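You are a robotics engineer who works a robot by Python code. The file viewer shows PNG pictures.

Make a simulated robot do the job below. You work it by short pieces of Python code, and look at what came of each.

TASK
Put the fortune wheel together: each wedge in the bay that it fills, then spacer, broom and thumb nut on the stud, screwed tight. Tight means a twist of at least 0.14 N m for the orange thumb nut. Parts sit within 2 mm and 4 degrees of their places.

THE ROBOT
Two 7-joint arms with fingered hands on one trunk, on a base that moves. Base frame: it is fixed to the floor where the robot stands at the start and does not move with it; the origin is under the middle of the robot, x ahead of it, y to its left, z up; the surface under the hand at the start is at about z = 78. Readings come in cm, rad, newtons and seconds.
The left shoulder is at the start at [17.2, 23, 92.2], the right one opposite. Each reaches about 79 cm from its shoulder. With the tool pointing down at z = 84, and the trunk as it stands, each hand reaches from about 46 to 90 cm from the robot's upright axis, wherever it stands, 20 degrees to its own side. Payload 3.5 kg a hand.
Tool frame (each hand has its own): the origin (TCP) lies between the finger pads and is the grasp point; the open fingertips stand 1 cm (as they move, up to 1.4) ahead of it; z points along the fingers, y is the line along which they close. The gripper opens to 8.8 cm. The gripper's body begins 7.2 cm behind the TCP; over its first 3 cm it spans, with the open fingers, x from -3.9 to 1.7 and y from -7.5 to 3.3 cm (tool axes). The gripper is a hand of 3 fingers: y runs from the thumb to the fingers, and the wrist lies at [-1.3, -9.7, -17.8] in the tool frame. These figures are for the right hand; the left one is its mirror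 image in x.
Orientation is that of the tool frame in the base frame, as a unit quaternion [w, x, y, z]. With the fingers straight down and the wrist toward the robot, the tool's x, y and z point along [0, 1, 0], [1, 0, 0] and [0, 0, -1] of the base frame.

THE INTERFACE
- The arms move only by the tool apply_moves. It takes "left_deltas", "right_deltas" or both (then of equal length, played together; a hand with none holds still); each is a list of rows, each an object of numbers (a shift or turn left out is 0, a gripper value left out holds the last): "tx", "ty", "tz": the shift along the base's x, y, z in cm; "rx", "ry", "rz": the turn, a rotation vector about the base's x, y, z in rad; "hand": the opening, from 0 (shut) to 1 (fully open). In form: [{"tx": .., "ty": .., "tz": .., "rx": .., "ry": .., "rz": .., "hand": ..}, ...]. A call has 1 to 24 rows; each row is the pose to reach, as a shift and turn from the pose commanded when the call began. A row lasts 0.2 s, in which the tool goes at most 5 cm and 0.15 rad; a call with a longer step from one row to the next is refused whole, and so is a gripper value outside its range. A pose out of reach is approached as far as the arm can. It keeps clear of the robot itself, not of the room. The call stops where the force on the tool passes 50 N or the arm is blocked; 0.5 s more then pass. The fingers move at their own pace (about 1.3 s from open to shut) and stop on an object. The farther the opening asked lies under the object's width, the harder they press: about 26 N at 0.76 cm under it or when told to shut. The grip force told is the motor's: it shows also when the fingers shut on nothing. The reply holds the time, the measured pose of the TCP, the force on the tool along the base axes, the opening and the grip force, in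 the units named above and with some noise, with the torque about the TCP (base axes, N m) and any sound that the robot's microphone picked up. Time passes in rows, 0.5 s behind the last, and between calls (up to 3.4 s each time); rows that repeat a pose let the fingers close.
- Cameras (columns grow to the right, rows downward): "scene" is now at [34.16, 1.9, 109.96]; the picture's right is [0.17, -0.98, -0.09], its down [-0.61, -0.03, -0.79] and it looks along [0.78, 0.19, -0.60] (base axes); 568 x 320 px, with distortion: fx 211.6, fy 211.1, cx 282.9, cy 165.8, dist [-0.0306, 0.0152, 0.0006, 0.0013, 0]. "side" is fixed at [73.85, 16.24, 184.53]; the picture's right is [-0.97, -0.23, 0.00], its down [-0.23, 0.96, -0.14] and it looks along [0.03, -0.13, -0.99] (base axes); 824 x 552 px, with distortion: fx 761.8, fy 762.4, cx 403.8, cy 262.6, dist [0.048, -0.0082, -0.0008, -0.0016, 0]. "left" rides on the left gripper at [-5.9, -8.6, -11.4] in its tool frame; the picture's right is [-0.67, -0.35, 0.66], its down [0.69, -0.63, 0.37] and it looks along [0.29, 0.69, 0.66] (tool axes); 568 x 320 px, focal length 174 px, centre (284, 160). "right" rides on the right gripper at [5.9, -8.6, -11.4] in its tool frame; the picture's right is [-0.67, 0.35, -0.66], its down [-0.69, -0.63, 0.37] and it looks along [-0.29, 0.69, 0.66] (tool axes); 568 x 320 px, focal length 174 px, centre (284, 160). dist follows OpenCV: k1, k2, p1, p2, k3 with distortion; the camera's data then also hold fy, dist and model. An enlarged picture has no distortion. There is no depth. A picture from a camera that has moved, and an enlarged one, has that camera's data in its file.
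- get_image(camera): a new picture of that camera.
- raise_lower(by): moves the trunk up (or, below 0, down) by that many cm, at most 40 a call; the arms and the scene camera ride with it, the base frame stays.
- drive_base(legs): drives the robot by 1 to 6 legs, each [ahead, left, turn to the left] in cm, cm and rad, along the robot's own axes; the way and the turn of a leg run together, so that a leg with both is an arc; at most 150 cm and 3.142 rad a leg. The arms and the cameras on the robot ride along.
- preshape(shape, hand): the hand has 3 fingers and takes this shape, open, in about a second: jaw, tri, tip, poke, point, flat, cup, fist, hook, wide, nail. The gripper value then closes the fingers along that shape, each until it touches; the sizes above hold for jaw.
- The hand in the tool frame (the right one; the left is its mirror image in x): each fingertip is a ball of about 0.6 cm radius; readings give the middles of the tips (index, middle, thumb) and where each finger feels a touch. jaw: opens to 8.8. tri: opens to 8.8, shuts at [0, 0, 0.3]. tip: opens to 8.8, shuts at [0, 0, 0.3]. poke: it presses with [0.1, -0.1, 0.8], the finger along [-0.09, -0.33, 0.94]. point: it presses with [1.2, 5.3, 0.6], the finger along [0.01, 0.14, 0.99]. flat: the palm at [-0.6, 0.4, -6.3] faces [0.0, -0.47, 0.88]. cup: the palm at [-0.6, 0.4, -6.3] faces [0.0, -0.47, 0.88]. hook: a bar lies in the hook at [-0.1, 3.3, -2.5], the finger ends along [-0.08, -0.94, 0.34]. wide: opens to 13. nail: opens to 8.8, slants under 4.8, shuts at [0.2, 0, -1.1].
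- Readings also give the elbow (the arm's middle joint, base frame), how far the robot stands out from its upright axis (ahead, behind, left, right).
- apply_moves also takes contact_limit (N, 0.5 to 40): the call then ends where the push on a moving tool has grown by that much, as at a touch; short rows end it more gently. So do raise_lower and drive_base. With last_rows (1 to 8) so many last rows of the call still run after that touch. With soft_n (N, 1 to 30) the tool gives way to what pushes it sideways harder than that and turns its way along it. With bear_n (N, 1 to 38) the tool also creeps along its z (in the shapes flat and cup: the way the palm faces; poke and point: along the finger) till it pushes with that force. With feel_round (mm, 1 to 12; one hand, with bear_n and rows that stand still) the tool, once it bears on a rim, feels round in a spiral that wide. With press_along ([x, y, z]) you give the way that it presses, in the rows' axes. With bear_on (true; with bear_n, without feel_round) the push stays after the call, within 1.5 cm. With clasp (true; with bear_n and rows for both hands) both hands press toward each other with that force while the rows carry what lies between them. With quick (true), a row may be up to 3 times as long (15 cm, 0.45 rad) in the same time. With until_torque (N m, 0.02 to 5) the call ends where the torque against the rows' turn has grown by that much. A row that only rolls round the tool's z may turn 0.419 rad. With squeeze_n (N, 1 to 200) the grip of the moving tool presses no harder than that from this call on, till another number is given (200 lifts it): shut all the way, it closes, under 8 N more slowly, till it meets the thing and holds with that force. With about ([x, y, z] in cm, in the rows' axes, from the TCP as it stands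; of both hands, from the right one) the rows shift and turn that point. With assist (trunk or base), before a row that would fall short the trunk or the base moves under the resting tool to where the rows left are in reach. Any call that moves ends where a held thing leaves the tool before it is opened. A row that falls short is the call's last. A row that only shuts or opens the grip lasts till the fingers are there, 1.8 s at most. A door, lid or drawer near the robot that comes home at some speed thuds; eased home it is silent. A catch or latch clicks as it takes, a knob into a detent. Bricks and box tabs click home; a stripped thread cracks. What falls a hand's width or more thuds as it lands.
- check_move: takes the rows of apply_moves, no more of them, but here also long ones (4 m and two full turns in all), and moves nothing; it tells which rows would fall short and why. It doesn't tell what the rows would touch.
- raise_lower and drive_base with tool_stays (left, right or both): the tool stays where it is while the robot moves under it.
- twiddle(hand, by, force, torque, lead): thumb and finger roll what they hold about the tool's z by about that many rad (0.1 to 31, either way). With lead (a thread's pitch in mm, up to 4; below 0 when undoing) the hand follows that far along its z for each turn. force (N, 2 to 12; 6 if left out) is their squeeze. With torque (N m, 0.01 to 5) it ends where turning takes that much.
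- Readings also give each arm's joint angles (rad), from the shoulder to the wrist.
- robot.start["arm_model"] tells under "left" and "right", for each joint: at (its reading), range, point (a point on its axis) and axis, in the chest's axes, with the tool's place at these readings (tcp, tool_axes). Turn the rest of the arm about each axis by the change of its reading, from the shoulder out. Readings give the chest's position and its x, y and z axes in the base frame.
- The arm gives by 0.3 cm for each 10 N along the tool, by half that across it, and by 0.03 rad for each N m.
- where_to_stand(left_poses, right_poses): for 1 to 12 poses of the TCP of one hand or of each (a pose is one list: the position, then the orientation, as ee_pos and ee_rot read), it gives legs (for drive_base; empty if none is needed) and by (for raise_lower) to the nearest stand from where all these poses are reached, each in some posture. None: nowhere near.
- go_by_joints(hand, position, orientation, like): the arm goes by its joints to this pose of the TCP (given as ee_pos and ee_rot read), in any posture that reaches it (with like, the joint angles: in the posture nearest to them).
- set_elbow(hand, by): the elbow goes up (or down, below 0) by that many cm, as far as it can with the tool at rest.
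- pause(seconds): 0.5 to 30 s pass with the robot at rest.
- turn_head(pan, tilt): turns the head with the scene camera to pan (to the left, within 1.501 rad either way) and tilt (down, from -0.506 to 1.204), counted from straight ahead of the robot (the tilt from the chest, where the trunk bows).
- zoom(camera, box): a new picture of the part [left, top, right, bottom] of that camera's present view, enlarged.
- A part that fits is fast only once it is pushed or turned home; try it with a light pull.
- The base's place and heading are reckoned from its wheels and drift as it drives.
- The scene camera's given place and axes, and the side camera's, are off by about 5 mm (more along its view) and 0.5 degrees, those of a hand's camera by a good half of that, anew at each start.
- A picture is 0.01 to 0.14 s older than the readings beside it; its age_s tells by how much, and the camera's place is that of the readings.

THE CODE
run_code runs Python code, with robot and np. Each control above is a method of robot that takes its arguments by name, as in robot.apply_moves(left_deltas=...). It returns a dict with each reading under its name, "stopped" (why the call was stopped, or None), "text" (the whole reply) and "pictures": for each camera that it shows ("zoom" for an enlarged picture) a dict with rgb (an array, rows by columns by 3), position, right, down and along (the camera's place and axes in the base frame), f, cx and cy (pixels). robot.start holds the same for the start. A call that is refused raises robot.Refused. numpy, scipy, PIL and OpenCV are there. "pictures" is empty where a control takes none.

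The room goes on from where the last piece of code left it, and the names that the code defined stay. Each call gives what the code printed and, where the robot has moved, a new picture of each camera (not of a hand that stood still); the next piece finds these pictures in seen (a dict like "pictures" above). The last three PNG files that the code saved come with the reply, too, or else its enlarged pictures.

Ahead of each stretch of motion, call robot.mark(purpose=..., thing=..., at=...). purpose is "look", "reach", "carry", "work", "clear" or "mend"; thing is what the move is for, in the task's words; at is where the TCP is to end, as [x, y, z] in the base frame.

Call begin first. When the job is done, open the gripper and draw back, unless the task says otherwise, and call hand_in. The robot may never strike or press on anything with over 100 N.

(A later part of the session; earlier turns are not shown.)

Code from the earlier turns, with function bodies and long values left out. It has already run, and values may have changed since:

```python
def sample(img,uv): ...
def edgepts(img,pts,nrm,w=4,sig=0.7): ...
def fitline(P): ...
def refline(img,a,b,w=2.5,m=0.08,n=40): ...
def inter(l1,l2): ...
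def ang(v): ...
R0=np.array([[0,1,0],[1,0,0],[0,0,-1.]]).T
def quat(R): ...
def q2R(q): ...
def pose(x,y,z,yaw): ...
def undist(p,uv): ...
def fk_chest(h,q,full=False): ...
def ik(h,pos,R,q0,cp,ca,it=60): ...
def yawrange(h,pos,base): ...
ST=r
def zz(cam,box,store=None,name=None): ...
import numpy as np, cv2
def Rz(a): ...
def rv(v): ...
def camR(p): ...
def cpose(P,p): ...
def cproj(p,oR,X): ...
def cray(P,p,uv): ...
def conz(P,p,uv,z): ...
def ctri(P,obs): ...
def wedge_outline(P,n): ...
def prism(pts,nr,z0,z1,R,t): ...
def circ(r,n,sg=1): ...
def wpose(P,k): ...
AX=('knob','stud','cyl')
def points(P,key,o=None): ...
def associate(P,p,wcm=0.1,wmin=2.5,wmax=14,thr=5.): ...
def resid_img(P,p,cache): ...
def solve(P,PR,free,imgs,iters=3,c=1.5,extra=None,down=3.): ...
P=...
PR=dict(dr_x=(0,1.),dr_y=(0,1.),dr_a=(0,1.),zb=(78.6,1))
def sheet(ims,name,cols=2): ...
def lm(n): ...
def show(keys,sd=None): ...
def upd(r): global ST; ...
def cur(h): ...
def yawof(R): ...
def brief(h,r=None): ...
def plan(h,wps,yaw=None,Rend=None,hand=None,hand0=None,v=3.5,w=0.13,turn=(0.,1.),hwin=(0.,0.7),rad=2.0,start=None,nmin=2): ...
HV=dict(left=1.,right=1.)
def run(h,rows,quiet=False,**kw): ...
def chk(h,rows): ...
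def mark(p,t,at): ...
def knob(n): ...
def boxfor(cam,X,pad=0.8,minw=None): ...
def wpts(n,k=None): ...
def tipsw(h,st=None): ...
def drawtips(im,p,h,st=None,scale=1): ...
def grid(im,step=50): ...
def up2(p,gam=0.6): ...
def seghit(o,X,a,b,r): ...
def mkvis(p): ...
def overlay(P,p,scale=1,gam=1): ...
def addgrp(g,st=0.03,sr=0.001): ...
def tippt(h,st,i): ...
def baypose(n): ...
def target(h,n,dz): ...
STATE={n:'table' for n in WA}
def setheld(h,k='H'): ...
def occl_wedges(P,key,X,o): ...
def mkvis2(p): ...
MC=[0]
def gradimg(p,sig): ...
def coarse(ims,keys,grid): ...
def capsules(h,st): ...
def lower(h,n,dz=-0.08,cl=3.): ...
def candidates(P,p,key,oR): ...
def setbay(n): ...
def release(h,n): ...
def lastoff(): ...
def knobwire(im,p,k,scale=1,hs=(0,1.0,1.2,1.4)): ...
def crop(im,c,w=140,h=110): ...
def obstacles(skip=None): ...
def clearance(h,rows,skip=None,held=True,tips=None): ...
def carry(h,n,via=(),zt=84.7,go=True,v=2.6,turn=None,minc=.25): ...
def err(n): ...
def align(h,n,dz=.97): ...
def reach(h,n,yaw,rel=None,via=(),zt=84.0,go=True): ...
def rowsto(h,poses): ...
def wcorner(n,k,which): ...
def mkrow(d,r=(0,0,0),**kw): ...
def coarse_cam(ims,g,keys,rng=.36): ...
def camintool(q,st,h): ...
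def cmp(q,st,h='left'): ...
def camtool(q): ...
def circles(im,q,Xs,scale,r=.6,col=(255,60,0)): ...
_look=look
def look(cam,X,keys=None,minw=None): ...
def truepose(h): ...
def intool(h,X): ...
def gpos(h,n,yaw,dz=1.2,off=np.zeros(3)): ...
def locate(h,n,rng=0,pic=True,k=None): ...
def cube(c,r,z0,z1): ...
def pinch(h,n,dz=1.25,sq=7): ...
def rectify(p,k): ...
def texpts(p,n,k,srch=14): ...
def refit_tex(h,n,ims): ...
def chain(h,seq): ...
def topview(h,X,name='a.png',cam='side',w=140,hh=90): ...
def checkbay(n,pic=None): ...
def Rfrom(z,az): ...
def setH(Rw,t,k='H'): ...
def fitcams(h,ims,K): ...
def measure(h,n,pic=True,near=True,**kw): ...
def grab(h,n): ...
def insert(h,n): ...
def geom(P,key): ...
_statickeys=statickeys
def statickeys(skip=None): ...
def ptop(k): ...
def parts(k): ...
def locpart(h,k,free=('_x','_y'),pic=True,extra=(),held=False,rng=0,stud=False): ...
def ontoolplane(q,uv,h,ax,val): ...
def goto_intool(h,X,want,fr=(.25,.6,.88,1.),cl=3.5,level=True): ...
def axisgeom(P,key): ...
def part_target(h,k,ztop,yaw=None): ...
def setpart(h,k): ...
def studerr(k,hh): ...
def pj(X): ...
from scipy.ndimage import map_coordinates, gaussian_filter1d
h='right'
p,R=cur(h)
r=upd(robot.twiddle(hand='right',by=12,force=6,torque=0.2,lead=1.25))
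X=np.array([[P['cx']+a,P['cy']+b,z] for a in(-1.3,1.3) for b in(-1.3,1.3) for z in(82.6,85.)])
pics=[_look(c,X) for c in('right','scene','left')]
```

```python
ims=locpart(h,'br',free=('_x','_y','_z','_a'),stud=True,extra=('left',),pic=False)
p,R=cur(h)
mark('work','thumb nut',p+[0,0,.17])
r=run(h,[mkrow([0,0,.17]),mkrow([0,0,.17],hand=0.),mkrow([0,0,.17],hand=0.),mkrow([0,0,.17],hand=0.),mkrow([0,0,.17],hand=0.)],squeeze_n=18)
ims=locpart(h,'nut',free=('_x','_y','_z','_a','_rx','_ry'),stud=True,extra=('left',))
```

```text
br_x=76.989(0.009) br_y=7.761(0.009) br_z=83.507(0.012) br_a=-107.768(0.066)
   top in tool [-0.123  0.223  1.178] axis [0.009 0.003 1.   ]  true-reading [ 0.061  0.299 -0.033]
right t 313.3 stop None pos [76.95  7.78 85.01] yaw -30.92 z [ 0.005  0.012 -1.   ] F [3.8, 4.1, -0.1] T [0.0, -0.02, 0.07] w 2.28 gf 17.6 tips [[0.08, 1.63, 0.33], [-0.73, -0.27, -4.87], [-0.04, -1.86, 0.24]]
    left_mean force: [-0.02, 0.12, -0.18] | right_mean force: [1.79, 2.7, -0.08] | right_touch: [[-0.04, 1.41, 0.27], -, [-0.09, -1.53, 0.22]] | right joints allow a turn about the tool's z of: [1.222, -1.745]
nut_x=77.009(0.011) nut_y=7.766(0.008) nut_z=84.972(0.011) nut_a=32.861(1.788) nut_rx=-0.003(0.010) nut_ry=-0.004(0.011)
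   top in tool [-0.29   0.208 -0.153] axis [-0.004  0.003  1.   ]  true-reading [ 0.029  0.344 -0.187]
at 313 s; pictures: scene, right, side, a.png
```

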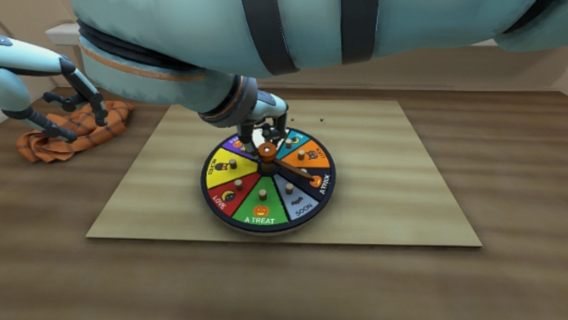

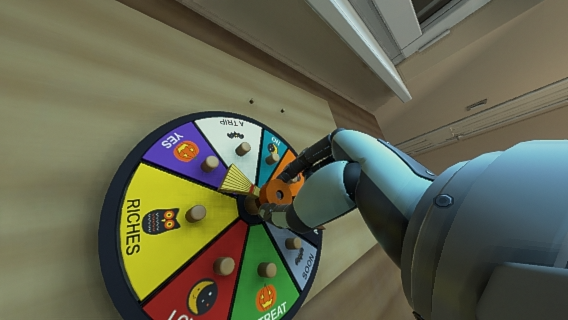

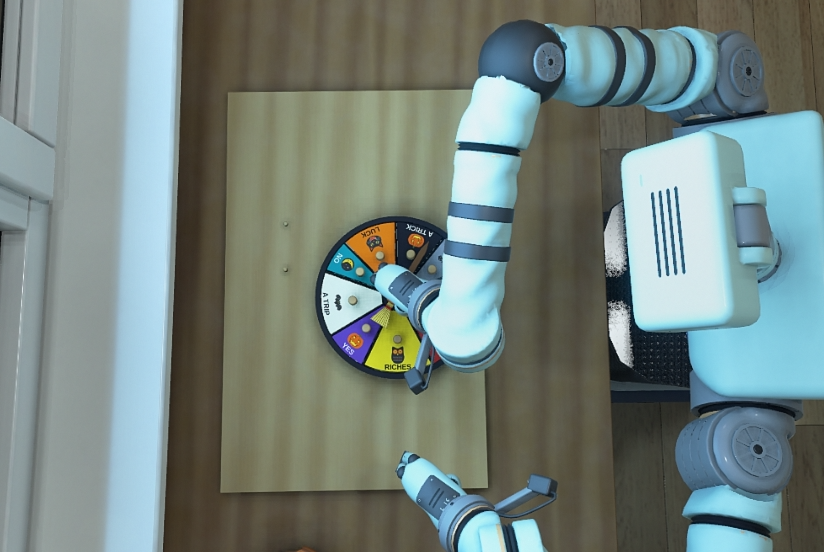

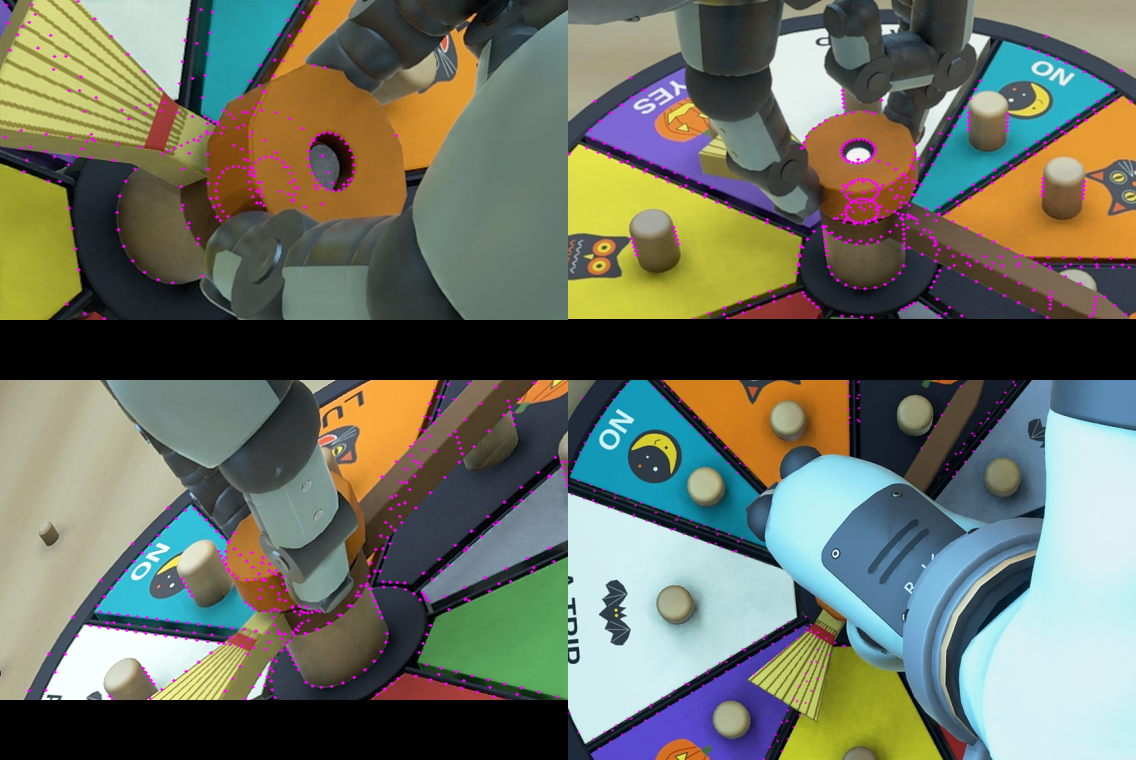

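```python
def nutangle(ims,idx=(0,2,5),name='a.png'):
    out=[];res=[]
    for i in idx:
        p_=ims[i];oR=cpose(P,p_);c=np.array([P['nut_x'],P['nut_y'],P['nut_z']])
        s=np.arange(-2.,2.,.01);gx,gy=np.meshgrid(s,-s)
        X=np.c_[gx.ravel(),gy.ravel(),0*gx.ravel()]+c
        uv=cproj(p_,oR,X).astype(np.float32)
        T=cv2.remap(p_['rgb'],uv[:,0].reshape(gx.shape),uv[:,1].reshape(gx.shape),cv2.INTER_CUBIC)
        th=np.radians(np.arange(0,360,1.));rs=np.arange(1.33,1.63,.004)
        Xp=np.stack([np.outer(np.cos(th),rs),np.outer(np.sin(th),rs),np.zeros((len(th),len(rs)))],-1).reshape(-1,3)+c
        uv=cproj(p_,oR,Xp);im=p_['rgb'].astype(float)
        V=np.stack([map_coordinates(im[...,k],[uv[:,1],uv[:,0]],order=3,mode='nearest') for k in range(3)],-1).reshape(len(th),len(rs),3)
        G=np.linalg.norm(gaussian_filter1d(gaussian_filter1d(V,4,axis=1,order=1),1,axis=0,mode='wrap'),axis=2)
        re_=rs[G.argmax(1)];inn=V[:,3];ok=(inn[:,0]>1.4*inn[:,1])&(inn[:,0]>2.5*inn[:,2])&(re_>1.38)&(re_<1.58)
        best=[]
        for a in np.arange(0,30,.25):
            m=1.455/np.cos(np.radians((np.degrees(th)-a+15)%30-15));A=np.c_[np.ones_like(th),np.cos(th),np.sin(th),np.cos(2*th),np.sin(2*th)]
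            w=ok*1.
            for it in range(6):
                co=np.linalg.lstsq(A*w[:,None],(re_-m)*w,rcond=None)[0];e=re_-m-A@co;w=ok/np.sqrt(1+(e/.012)**2)
            best.append((np.log1p((e[ok]/.012)**2).mean(),a))
        best.sort();a=best[0][1];res.append((a,round(best[0][0],2),round(best[-1][0],2),int(ok.sum())))
        T=(255*(T/255.)**.7).astype(np.uint8)
        for k in range(12):
            t_=np.radians(a+15+30*k);cv2.circle(T,(int(200+158*np.cos(t_)),int(200-158*np.sin(t_))),2,(255,0,255),-1)
        out.append(T)
    sheet(out,name,len(out));print('flats (deg, cost, worst, n):',res);return res
nutangle(ims)
```

```text
flats (deg, cost, worst, n): [(np.float64(2.25), np.float64(0.73), np.float64(1.69), 238), (np.float64(2.25), np.float64(0.98), np.float64(1.83), 295), (np.float64(21.5), np.float64(1.35), np.float64(1.45), 168)]
at 313 s; pictures: a.png
```

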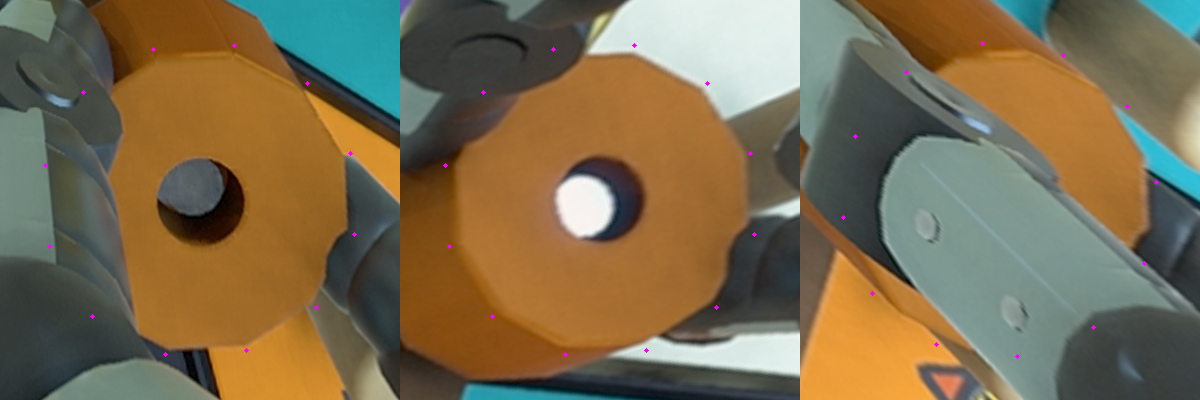

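```python
p,R=cur(h)
ab=R@np.array([-.18,-.06,0.])
mark('work','thumb nut',p)
rows=[mkrow([0,0,0],[0,0,-.035*(i+1)]) for i in range(22)]
r=run(h,rows,until_torque=0.14,about=[float(x) for x in ab])
ims=locpart(h,'nut',free=('_x','_y','_z','_rx','_ry'),stud=True,extra=('left',))
nutangle(ims,name='b.png');print(P['ca'])
```

```text
right t 318.1 stop stopped in row 20 (right hand): the held thing left the tool; the commanded pose is now the measured one pos [77.01  7.63 84.99] yaw -68.10 z [ 0.006  0.003 -1.   ] F [3.5, 0.4, -0.3] T [0.02, 0.01, 0.03] w 0.0 gf 18.1 tips [[0.13, 0.32, 0.34], [-0.73, -0.27, -4.87], [0.26, -0.27, 0.07]]
    right joints allow a turn about the tool's z of: [0.524, -2.443] | stopped in row 20 (right hand): the held thing left the tool; the commanded pose is now the measured one
nut_x=77.020(0.016) nut_y=7.696(0.018) nut_z=84.873(0.024) nut_rx=-0.068(0.018) nut_ry=0.072(0.022)
   top in tool [-0.614  0.223 -0.18 ] axis [0.071 0.068 0.995]  true-reading [ 0.497  0.505 -0.289]
flats (deg, cost, worst, n): [(np.float64(0.5), np.float64(1.94), np.float64(2.3), 56), (np.float64(12.0), np.float64(1.68), np.float64(2.14), 57), (np.float64(10.5), np.float64(2.24), np.float64(2.49), 89)]
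104.79231291526447
at 318 s; pictures: scene, right, side, a.png, b.png
```

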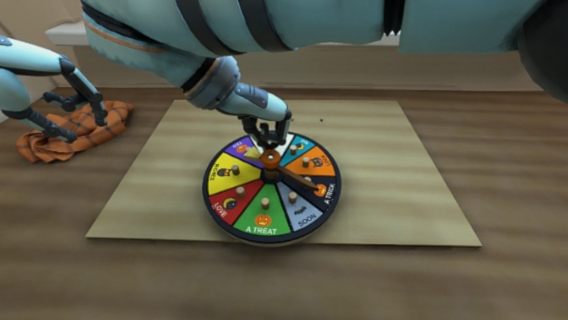

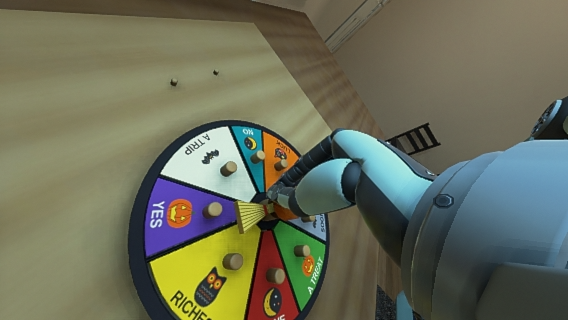

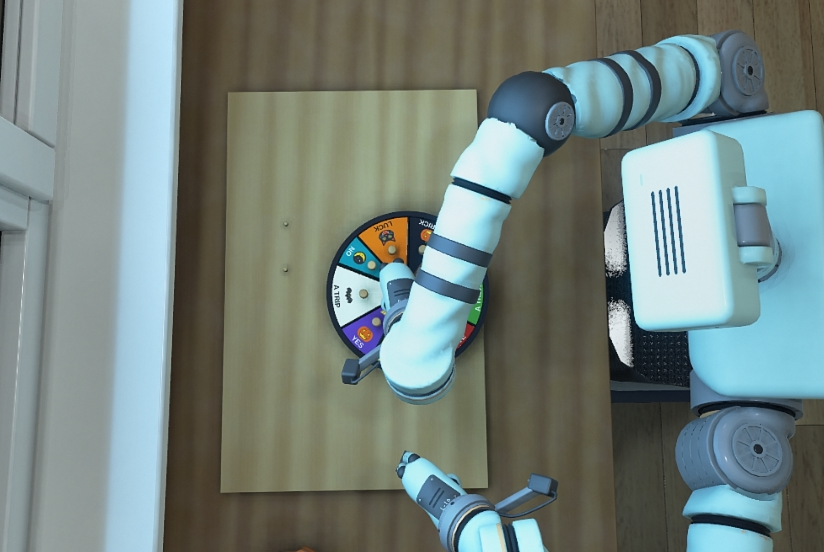

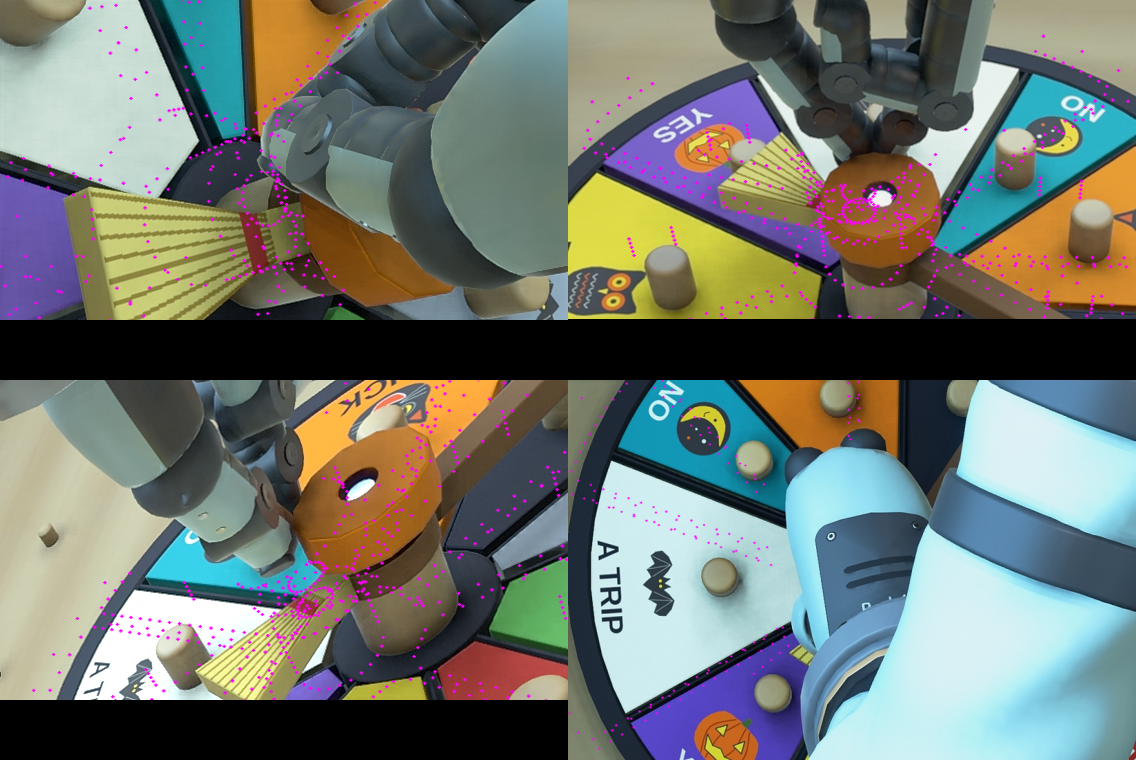

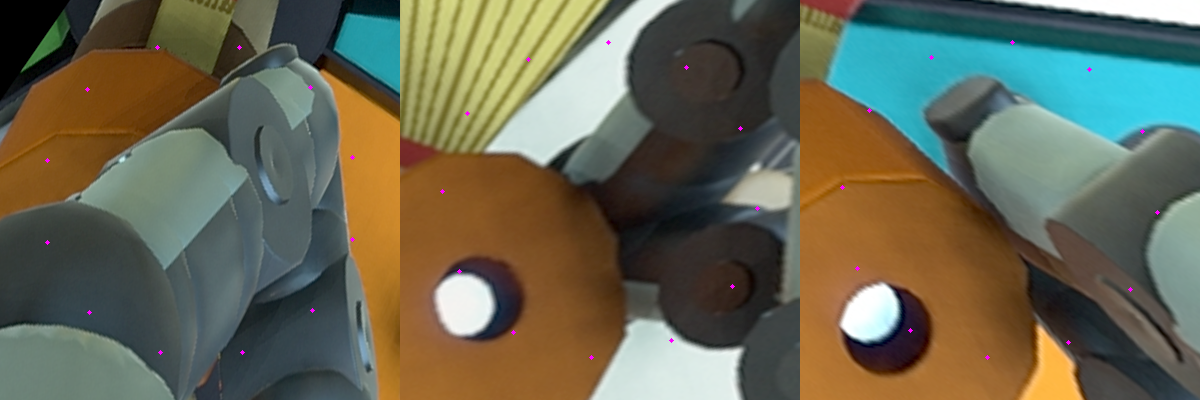

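```python
print(statickeys()); print(STATE); print({k:round(float(P[k]),3) for k in('Ri','Ro','Rh','zf','zr','zh','zs','ws','rs','wt','wrk','rk','hk')})
```

```text
-- solve (P, PR, free, imgs, iters=3, c=1.5, extra=None, down=3.0) ('list', 'np', 'zeros', 'len', 'enumerate', 'dict', 'range', 'T', 'eye', 'linalg', 'solve', 'zip', 'sqrt', 'diag', 'inv') (None, <code object res at 0x7fc951cf9e30, file "<string>", line 140>, <code object pri at 0x7fc952e67ab0, file "<string>", line 142>, 1e-05, 4, 1, 2, 0.0001)
-- associate (P, p, wcm=0.1, wmin=2.5, wmax=14, thr=5.0) ('gaussian_filter', 'astype', 'np', 'float32', 'shape', 'cpose', 'candidates', 'cproj', 'linalg', 'norm', 'any', 'clip', 'round', 'int', 'nonzero', 'len', 'arange', 'max', 'minimum', 'maximum', 'stack', 'range', 'map_coordinates', 'gradient', 'zeros_like', 'bool', 'abs', 'exp', 'argmax', 'sum', 'append', 'hypot') (None, '_g', 'rgb', (0.7, 0.7, 0), 2, 'keys', 0.01, 1, ('axis',), 1e-12, -1, 0, 3, 5, 6, 'mask', 'vis', 'f', 1.5, 1.51, 0.25, 0.16, 0.5, (-1.5, 0, 1.5), Ellipsis, (Ellipsis, 1), (Ellipsis, 0), 'nearest', ('order', 'mode'), 4)
-- wpose (P, k) ('rv', 'get', 'Rz', 'np', 'array') (None, '_rx', 0.0, '_ry', 0, '_a', '_x', '_y', '_z', 'zb', 'wt')
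-- resid_img (P, p, cache) ('cpose', 'AX', 'points', 'append', 'np', 'sum', 'cproj', 'get', 'array', 'concatenate', 'zeros') (None, '_as', 0, 1, 'pts')
[('rim_in',), ('rim_out',), ('hub',), ('spk',), ('w', 'soon', 'soon@bay'), ('knob', 'soon', 'soon@bay'), ('w', 'luck', 'luck@bay'), ('knob', 'luck', 'luck@bay'), ('w', 'treat', 'treat@bay'), ('knob', 'treat', 'treat@bay'), ('w', 'love', 'love@bay'), ('knob', 'love', 'love@bay'), ('w', 'yes', 'yes@bay'), ('knob', 'yes', 'yes@bay'), ('w', 'trip', 'trip@bay'), ('knob', 'trip', 'trip@bay'), ('w', 'no', 'no@bay'), ('knob', 'no', 'no@bay'), ('w', 'riches', 'riches@bay'), ('knob', 'riches', 'riches@bay'), ('w', 'trick', 'trick@bay'), ('knob', 'trick', 'trick@bay'), ('ring', 'sp', 'sp_ro', 1, 'sp_h'), ('ring', 'sp', 'sp_ri', -1, 'sp_h'), ('cyl', 'sp', 'sp_ro', 'sp_h'), ('poly', 'nut'), ('ring', 'nut', 'nut_ri', -1, 'nut_h'), ('broom', 'br'), ('ring', 'br', 'br_ri', -1, 'br_h')]
{'soon': 'bay', 'luck': 'bay', 'treat': 'bay', 'love': 'bay', 'yes': 'bay', 'trip': 'bay', 'no': 'bay', 'riches': 'bay', 'trick': 'bay'}
{'Ri': 10.438, 'Ro': 11.238, 'Rh': 1.943, 'zf': 79.886, 'zr': 80.627, 'zh': 80.673, 'zs': 80.428, 'ws': 0.135, 'rs': 0.395, 'wt': 0.782, 'wrk': 6.068, 'rk': 0.59, 'hk': 1.45}
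at 318 s; pictures: none, as the robot has not moved
```

```python
if '_cpose0' not in globals(): _cpose0=cpose
for k_ in('W_x','W_y','W_a'): P[k_]=0.
def cpose(P,p):
    o,R_=_cpose0(P,p)
    if P['W_x'] or P['W_y'] or P['W_a']:
        c=np.array([P['cx'],P['cy'],0.]);Q=Rz(-P['W_a']);o=c+Q@(o-c-[P['W_x'],P['W_y'],0]);R_=Q@R_
    return o,R_
def moveall(dx,dy,da):
    c=np.array([P['cx'],P['cy'],0.]);Q=Rz(da)
    for k in [n+'@bay' for n in STATE]+['sp','br','nut']:
        t=c+Q@(np.array([P[k+'_x'],P[k+'_y'],0])-c)+[dx,dy,0];P[k+'_x'],P[k+'_y']=t[:2];P[k+'_a']+=da
        r_=Q@np.array([P.get(k+'_rx',0),P.get(k+'_ry',0),0]);P[k+'_rx'],P[k+'_ry']=r_[:2]
    P['cx']+=dx;P['cy']+=dy;P['ca']+=da
def fitwheel(rng=.5,arng=3,pic=True):
    rim=points(P,('rim_out',));big=(rim-[P['cx'],P['cy'],0])*[1.1,1.1,1]+[P['cx'],P['cy'],0];K=_statickeys()
    ims=[_look('side',big,K),_look('scene',big,K)];x0=np.array([P['cx'],P['cy'],P['ca']])
    for p_ in ims: mkvis2(p_)
    for st,rg,ar in((.15,rng,arng),(.05,.2,1.)):
        prep=[]
        for p_ in ims:
            oR=cpose(P,p_);H,W=p_['rgb'].shape[:2];Xs=[];Ts=[]
            for key in K:
                if key[0] in AX: continue
                X,tan,vis,sep=candidates(P,p_,key,oR);vis=vis&p_['vis'](P,key,X,oR[0]);Xs.append(X[vis]);Ts.append(tan[vis])
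            X=np.vstack(Xs);T=np.vstack(Ts);d=cproj(p_,oR,X+.01*T)-cproj(p_,oR,X);d/=np.linalg.norm(d,axis=1)[:,None]
            prep.append((p_,oR,X,d[:,::-1]*[-1,1],gradimg(p_,2. if st>.1 else 1.),H,W))
        best=(-1,)
        c=np.array([P['cx'],P['cy'],0.]);g=np.arange(-rg,rg+.01,st);D=np.array([[a,b,0] for a in g for b in g])
        for da in np.arange(-ar,ar+.01,st*6.67):
            S=0
            for p_,oR,X,nn,(gx,gy),H,W in prep:
                Y=((X-c)@Rz(da).T+c)[None]+D[:,None];u=cproj(p_,oR,Y.reshape(-1,3)).reshape(len(D),-1,2)
                ix=np.clip(u[...,0].round().astype(int),0,W-1);iy=np.clip(u[...,1].round().astype(int),0,H-1)
                S=S+np.minimum(np.linalg.norm(gx[iy,ix]*nn[None,:,0,None]+gy[iy,ix]*nn[None,:,1,None],axis=2)*2,1.5).sum(1)
            if S.max()>best[0]: best=(S.max(),*D[S.argmax()][:2],da)
        moveall(*best[1:])
    MC[0]+=1;gs='ms%d'%MC[0];fr=addgrp(gs,.05,.001);ims[1]['grp']=gs
    for k_,s_ in(('W_x',.3),('W_y',.3),('W_a',2.)): PR[k_]=(0.,s_)
    for w in(.1,.07,.05):
        for p_ in ims: associate(P,p_,w,wmin=1.5)
        sd,r_=solve(P,PR,fr+['W_x','W_y','W_a'],ims,c=1.2)
        w_=(P['W_x'],P['W_y'],P['W_a']);P['W_x']=P['W_y']=P['W_a']=0.;moveall(*w_)
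    x1=np.array([P['cx'],P['cy'],P['ca']]);print('wheel at',x1.round(3),'change',(x1-x0).round(3),'sd',[round(float(sd[k_]),3) for k_ in('W_x','W_y','W_a')])
    if pic: sheet([overlay(P,ims[0],1,.7),overlay(P,ims[1],1,.7)],'b.png')
    return ims
W0=np.array([P['cx'],P['cy'],P['ca']])
P.update(nut_x=77.009,nut_y=7.766,nut_z=84.975,nut_rx=0.,nut_ry=0.,nut_a=32.3)
moveall(-1.3,-.9,-3)
_=fitwheel(rng=1.05,arng=6)
print('total',np.array([P['cx'],P['cy'],P['ca']])-W0)
```

```text
wheel at [ 75.698   6.718 102.919] change [ 0.007 -0.15   1.127] sd [0.007, 0.009, 0.052]
total [-1.293 -1.05  -1.873]
at 318 s; pictures: b.png
```

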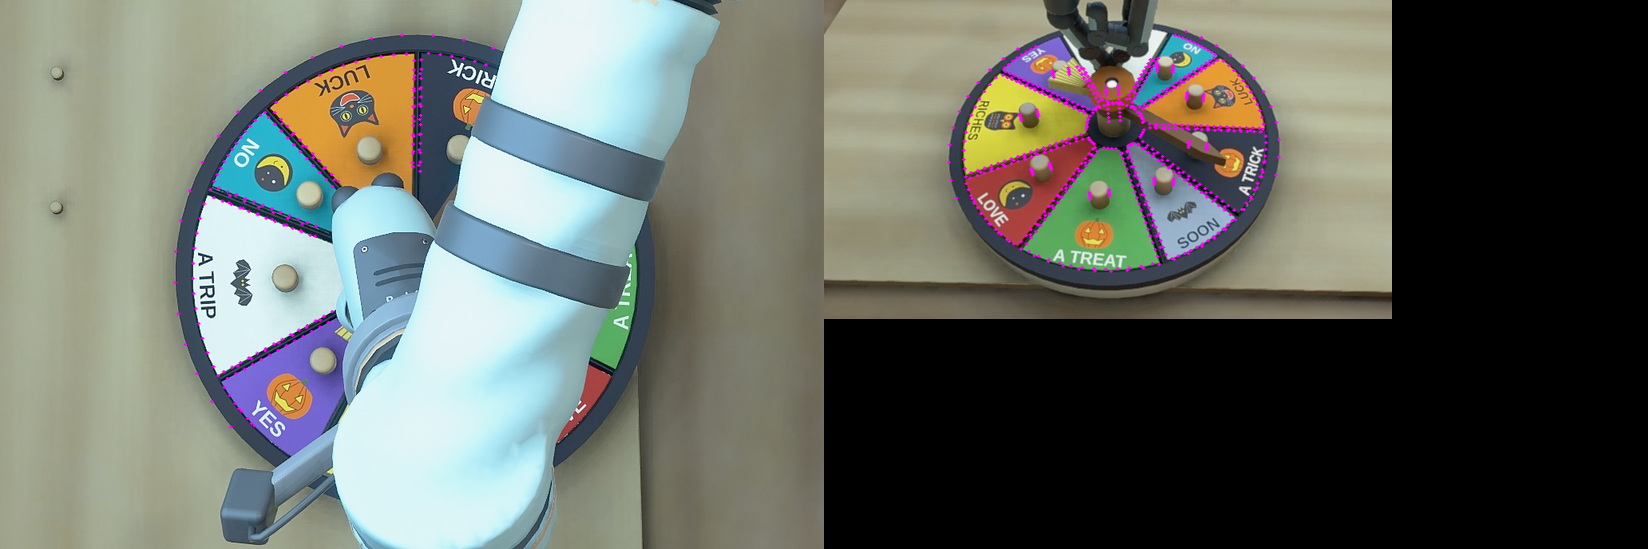

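```python
ims=locpart(h,'br',free=('_x','_y','_z','_a'),stud=True,extra=('left',),pic=False,rng=.05)
ims=locpart(h,'nut',free=('_x','_y','_z','_rx','_ry'),stud=True,extra=('left',))
nutangle(ims,name='b.png');print(P['ca'])
for n in STATE: 
    try: checkbay(n)
    except Exception as e: print(n,e)
```

```text
coarse [0.   0.05 0.05 0.  ]
br_x=75.754(0.009) br_y=6.711(0.009) br_z=83.491(0.012) br_a=-110.080(0.071)
   top in tool [-1.84   0.606  1.343] axis [0.009 0.003 1.   ]  true-reading [ 0.218  0.316 -0.135]
nut_x=75.686(0.011) nut_y=6.700(0.008) nut_z=84.976(0.011) nut_rx=0.005(0.008) nut_ry=-0.009(0.009)
   top in tool [-1.893  0.58  -0.143] axis [-0.009 -0.005  1.   ]  true-reading [ 0.218  0.314 -0.135]
flats (deg, cost, worst, n): [(np.float64(1.25), np.float64(0.28), np.float64(1.53), 83), (np.float64(0.5), np.float64(1.29), np.float64(1.76), 340), (np.float64(0.5), np.float64(1.09), np.float64(1.88), 328)]
102.91882103056143
soon in bay: radial -0.001 tang 0.021 dz 0.044 ang -0.06 roll 0.18 pitch 0.02 sd [0.041 0.01  0.071 0.161 0.007 0.009] [9, 0, 9]
luck in bay: radial -0.038 tang 0.005 dz 0.014 ang -0.15 roll 0.06 pitch 0.01 sd [0.006 0.005 0.014 0.124 0.004 0.004] [9, 9, 8]
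treat in bay: radial 0.054 tang -0.061 dz 0.032 ang -0.05 roll 0.10 pitch 0.05 sd [0.03  0.016 0.057 0.126 0.007 0.006] [8, 0, 8]
love in bay: radial 0.073 tang 0.036 dz 0.064 ang -0.23 roll -0.01 pitch -0.15 sd [0.03  0.028 0.06  0.189 0.006 0.006] [9, 0, 9]
yes in bay: radial 0.060 tang -0.046 dz 0.011 ang -0.07 roll -0.08 pitch -0.08 sd [0.017 0.013 0.029 0.256 0.007 0.012] [0, 0, 0]
trip in bay: radial 0.056 tang 0.042 dz 0.019 ang -0.02 roll 0.73 pitch 0.00 sd [0.019 0.01  0.071 0.222 0.027 0.023] [0, 0, 0]
no in bay: radial 0.001 tang -0.051 dz -0.001 ang -0.12 roll 0.39 pitch -0.32 sd [0.014 0.009 0.024 0.234 0.01  0.007] [0, 0, 0]
riches in bay: radial -0.089 tang 0.006 dz 0.020 ang -0.13 roll -0.04 pitch -0.05 sd [0.048 0.035 0.066 0.229 0.006 0.005] [0, 0, 0]
trick in bay: radial -0.007 tang 0.029 dz 0.037 ang -0.13 roll -0.25 pitch 0.28 sd [0.009 0.004 0.018 0.151 0.005 0.005] [6, 5, 6]
at 318 s; pictures: a.png, b.png
```

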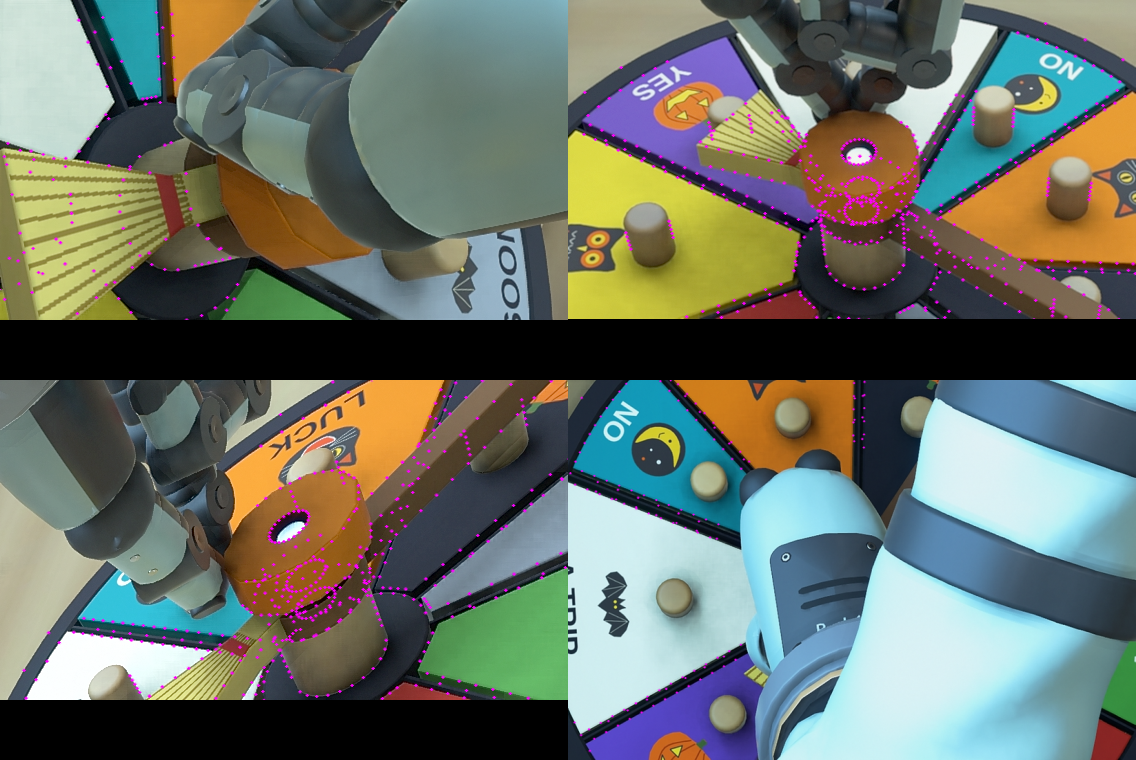

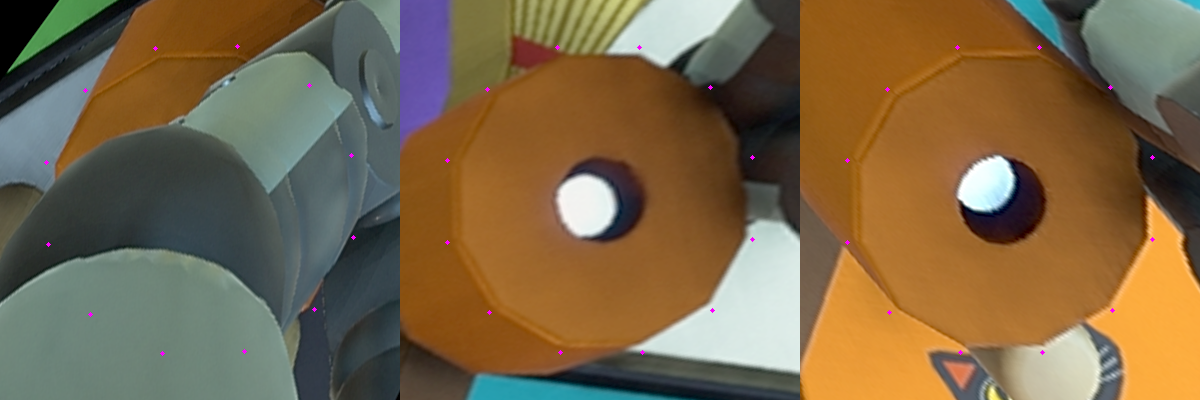

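```python
P['nut_a']=30.6;P['nut_rx']=P['nut_ry']=0.
p,R=cur(h);pt,Rt=truepose(h)
yawT=-29.4;Rn=Rz(yawT)@R0
nut=np.array([P['cx'],P['cy'],P['nut_z']])
tg=nut-Rn@np.array([-.2,.2,0])-(pt-p);tg[2]=p[2]+2.6
away=R[:,0]*.3
mark('mend','thumb nut',tg)
rows=plan(h,[p+away+[0,0,.5],p+away+[0,0,2.4],tg],yaw=yawT,v=1.5,rad=.6,hand=1.,hand0=0.,hwin=(.25,1),turn=(.12,1))
for x in rows: print(x)
print(robot.check_move(right_deltas=rows)['text'].split('\n')[0])
```

```text
{'tx': 0.2265, 'ty': 0.0911, 'tz': 0.5013, 'rx': -0.0, 'ry': 0.0, 'rz': 0.005, 'hand': 0.0}
{'tx': 0.2781, 'ty': 0.1118, 'tz': 1.0863, 'rx': -0.0008, 'ry': 0.0007, 'rz': 0.1069, 'hand': 1.0}
{'tx': 0.2783, 'ty': 0.1119, 'tz': 1.734, 'rx': -0.0016, 'ry': 0.0014, 'rz': 0.219, 'hand': 1.0}
{'tx': 0.0946, 'ty': 0.008, 'tz': 2.3194, 'rx': -0.0024, 'ry': 0.0021, 'rz': 0.3311, 'hand': 1.0}
{'tx': -0.4425, 'ty': -0.2959, 'tz': 2.4777, 'rx': -0.0032, 'ry': 0.0028, 'rz': 0.4432, 'hand': 1.0}
{'tx': -1.0039, 'ty': -0.6135, 'tz': 2.5367, 'rx': -0.004, 'ry': 0.0035, 'rz': 0.5553, 'hand': 1.0}
{'tx': -1.405, 'ty': -0.8404, 'tz': 2.5789, 'rx': -0.0046, 'ry': 0.004, 'rz': 0.6354, 'hand': 1.0}
{'tx': -1.6055, 'ty': -0.9538, 'tz': 2.6, 'rx': -0.0048, 'ry': 0.0043, 'rz': 0.6754, 'hand': 1.0}
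every row is in reach
at 318 s; pictures: scene, side
```

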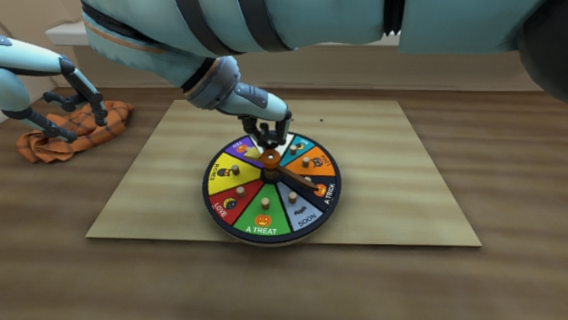

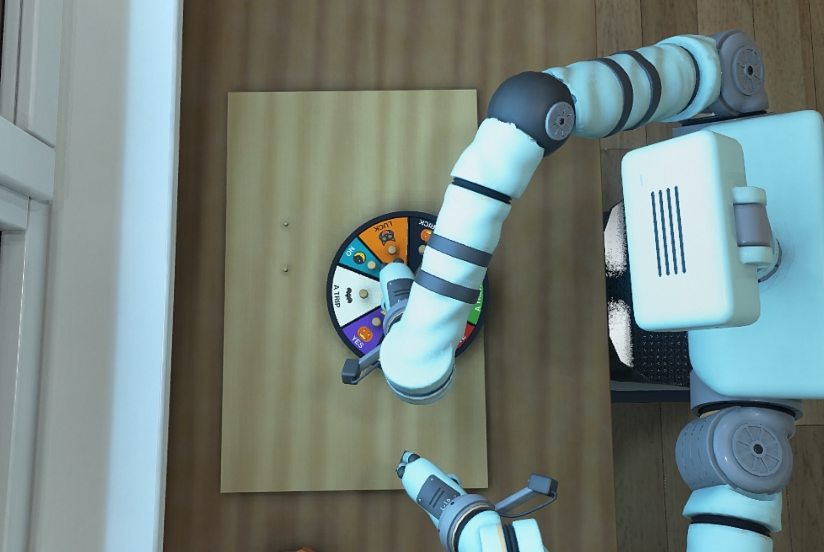

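```python
r=run(h,rows)
upd(robot.preshape(shape='tri',hand='right'));HV['right']=1.;brief(h)
r=run(h,[mkrow([0,0,z],hand=.47) for z in(-.3,-.6,-.9,-1.)])
_=fitwheel(rng=.3,arng=1,pic=False)
ims=locpart(h,'nut',free=('_x','_y','_z'),stud=True,extra=('left',))
```

```text
right t 320.2 stop None pos [75.28  6.55 87.52] yaw -29.64 z [-0.002 -0.001 -1.   ] F [-0.7, 0.3, -0.6] T [0.0, 0.01, 0.02] w 8.31 gf 0.0 tips [[0.01, 5.03, 0.17], [-0.69, -0.24, -3.95], [-0.04, -5.0, 0.19]]
    right joints allow a turn about the tool's z of: [1.571, -1.745]
right t 321.1 stop None pos [75.3   6.55 87.48] yaw -29.74 z [-0.001  0.002 -1.   ] F [-0.3, -0.2, 0.3] T [0.0, -0.01, 0.01] w 8.12 gf 0.0 tips [[0.69, 4.83, 0.27], [-0.8, 4.7, 0.45], [-0.04, -5.0, 0.19]]
right t 322.5 stop None pos [75.45  6.68 86.61] yaw -29.74 z [-0.001  0.002 -1.   ] F [0.6, 0.1, -0.5] T [0.01, 0.01, 0.0] w 4.0 gf 0.1 tips [[0.67, 2.66, 0.34], [-0.69, 2.74, 0.3], [0.0, -2.44, 0.32]]
    right joints allow a turn about the tool's z of: [4.363, -1.745]
wheel at [ 75.695   6.711 102.911] change [-0.003 -0.007 -0.007] sd [0.005, 0.006, 0.038]
nut_x=75.691(0.010) nut_y=6.698(0.007) nut_z=84.991(0.010)
   top in tool [0.036 0.312 1.444] axis [0. 0. 1.]  true-reading [-0.045  0.138 -0.174]
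at 322 s; pictures: scene, right, side, a.png
```

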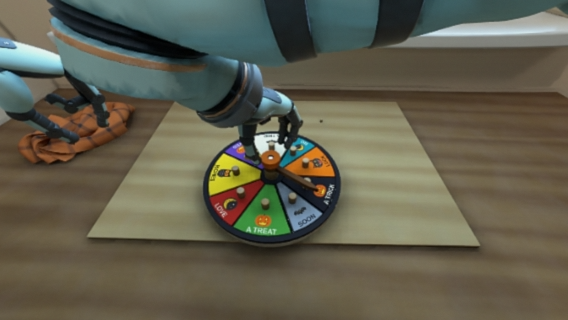

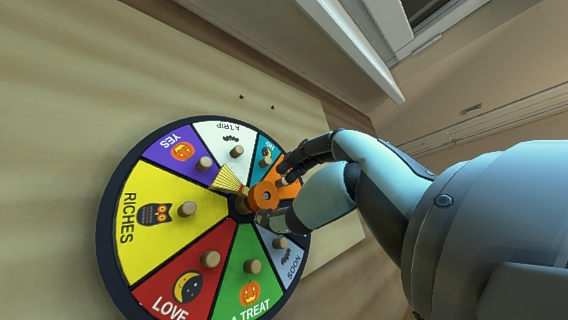

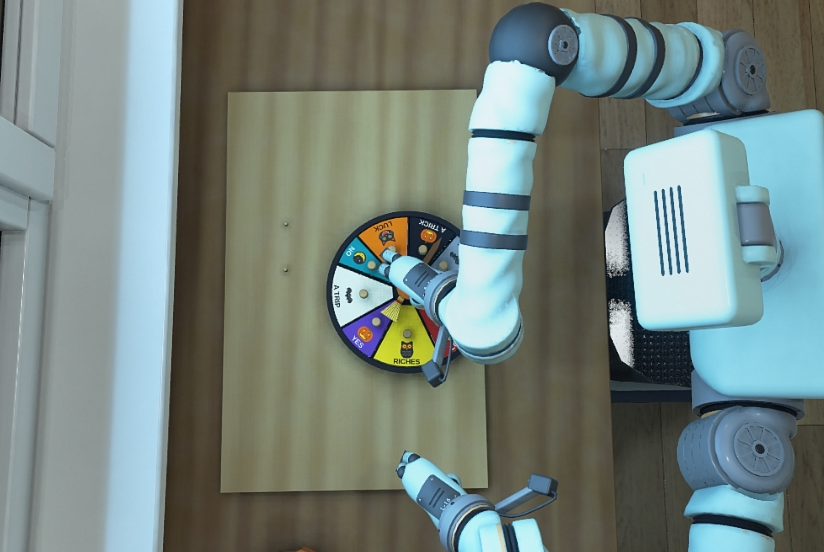

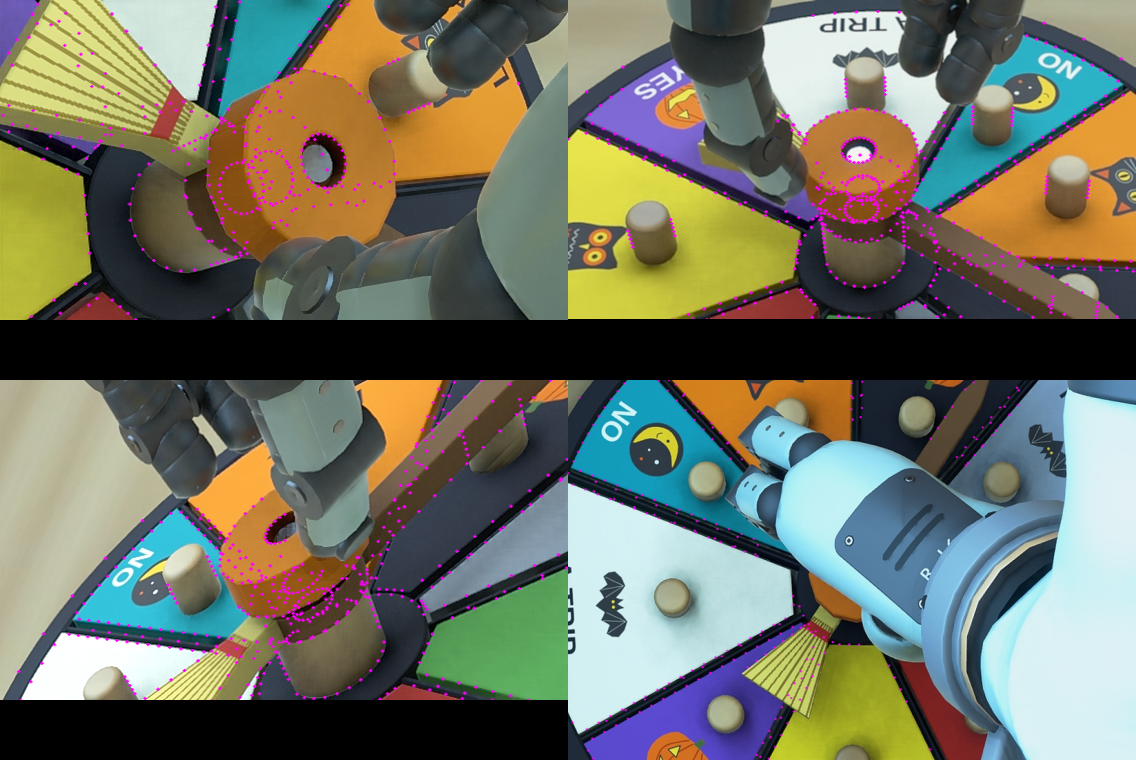

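```python
nut=np.array([P['cx'],P['cy'],84.977])
mark('reach','thumb nut',[nut[0]-.3,nut[1],85.])
r=goto_intool(h,nut,[-.08,.42,-.17]);brief(h)
ims=locpart(h,'nut',free=('_x','_y','_z'),stud=True,extra=('left',))
```

```text
right t 323.7 stop None pos [75.41  6.78 84.95] yaw -29.74 z [ 0.  0. -1.] F [-0.5, 0.8, -0.5] T [0.0, 0.0, 0.03] w 4.14 gf 0.1 tips [[0.67, 2.66, 0.34], [-0.69, 2.74, 0.3], [-0.01, -2.61, 0.26]]
    right joints allow a turn about the tool's z of: [4.363, -1.745]
nut_x=75.692(0.010) nut_y=6.700(0.007) nut_z=84.991(0.011)
   top in tool [-0.067  0.453 -0.165] axis [0. 0. 1.]  true-reading [-0.079  0.203 -0.123]
at 324 s; pictures: scene, right, side, a.png
```

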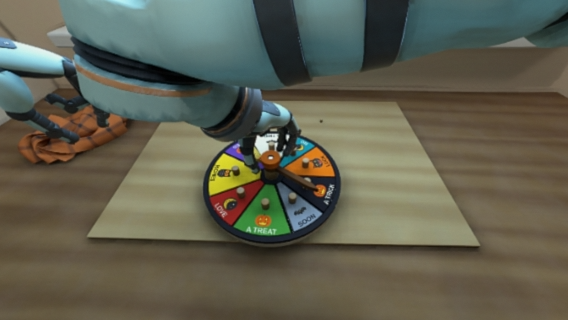

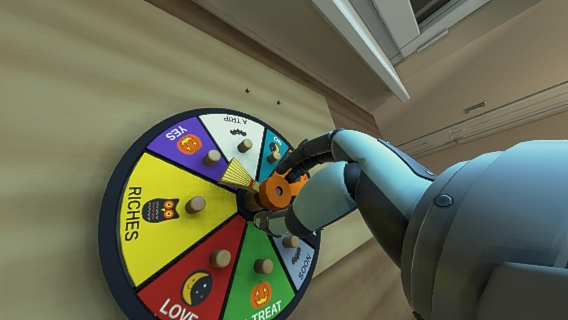

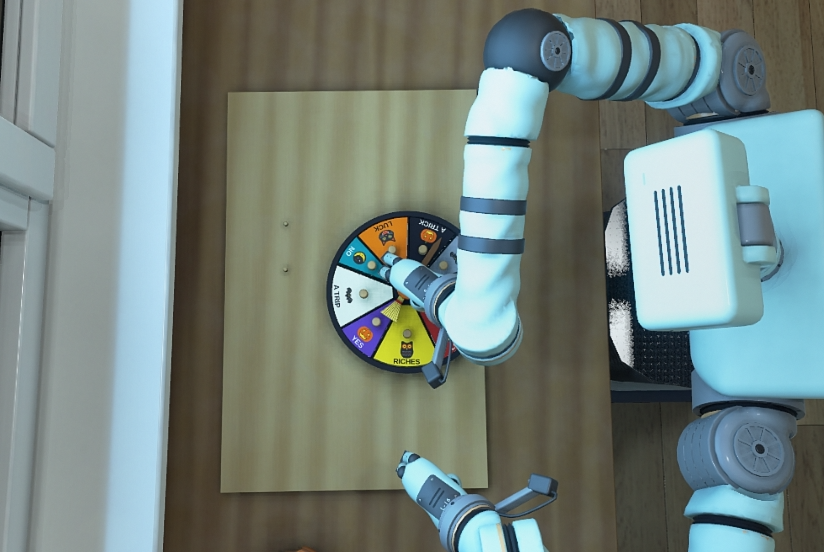

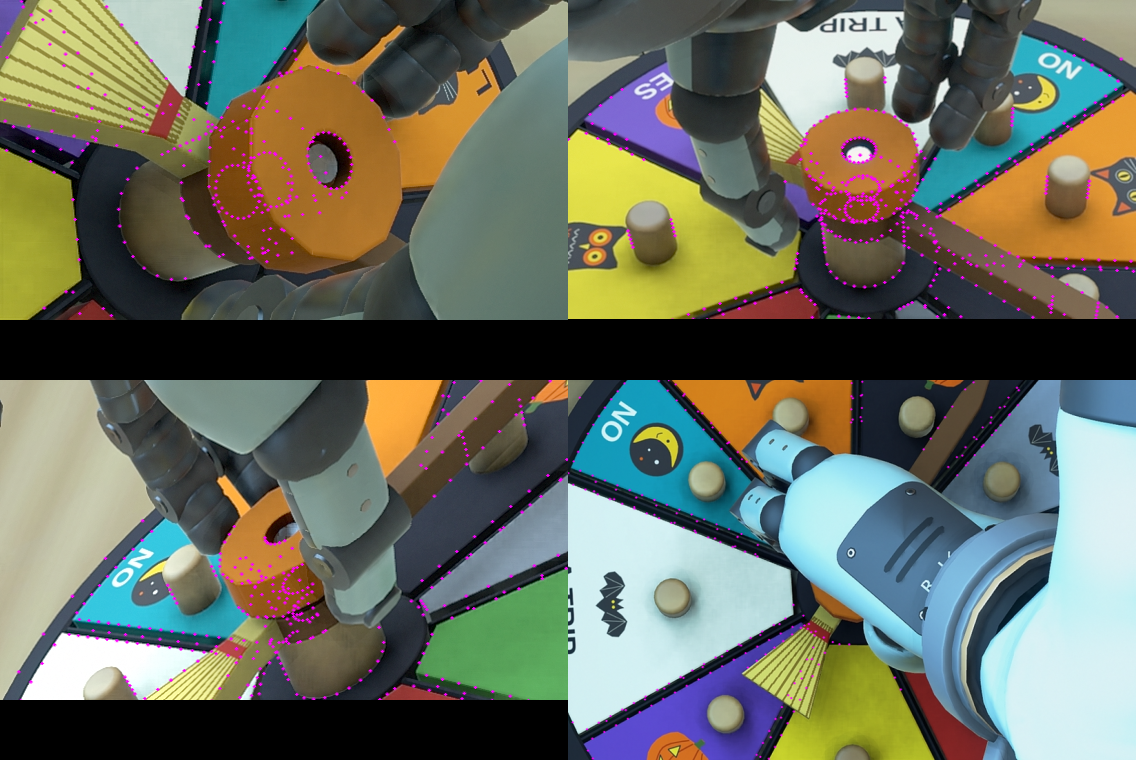

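```python
mark('work','thumb nut',cur(h)[0])
r=run(h,[dict(hand=0.),dict(hand=0.),dict(hand=0.)],squeeze_n=15)
_=fitwheel(rng=.3,arng=1,pic=False)
ims=locpart(h,'nut',free=('_x','_y','_z'),stud=True,extra=('left',))
```

```text
right t 325.4 stop None pos [75.45  6.76 84.95] yaw -29.74 z [ 0.  0. -1.] F [1.6, -0.5, 0.5] T [-0.02, 0.01, 0.01] w 2.06 gf 15.4 tips [[0.68, 1.78, 0.42], [-0.72, 1.69, 0.27], [0.0, -1.74, 0.32]]
    left_mean force: [-0.11, -0.08, 0.03] | right_mean force: [0.18, -0.39, 0.04] | right_touch: [[0.54, 1.37, 0.35], [-0.54, 1.46, 0.32], [-0.03, -1.41, 0.37]] | right joints allow a turn about the tool's z of: [4.363, -1.745]
wheel at [ 75.694   6.712 102.905] change [-0.001  0.001 -0.006] sd [0.005, 0.006, 0.039]
nut_x=75.691(0.011) nut_y=6.701(0.008) nut_z=84.986(0.012)
   top in tool [-0.068  0.421 -0.16 ] axis [0. 0. 1.]  true-reading [-0.092  0.209 -0.122]
at 325 s; pictures: scene, right, side, a.png
```

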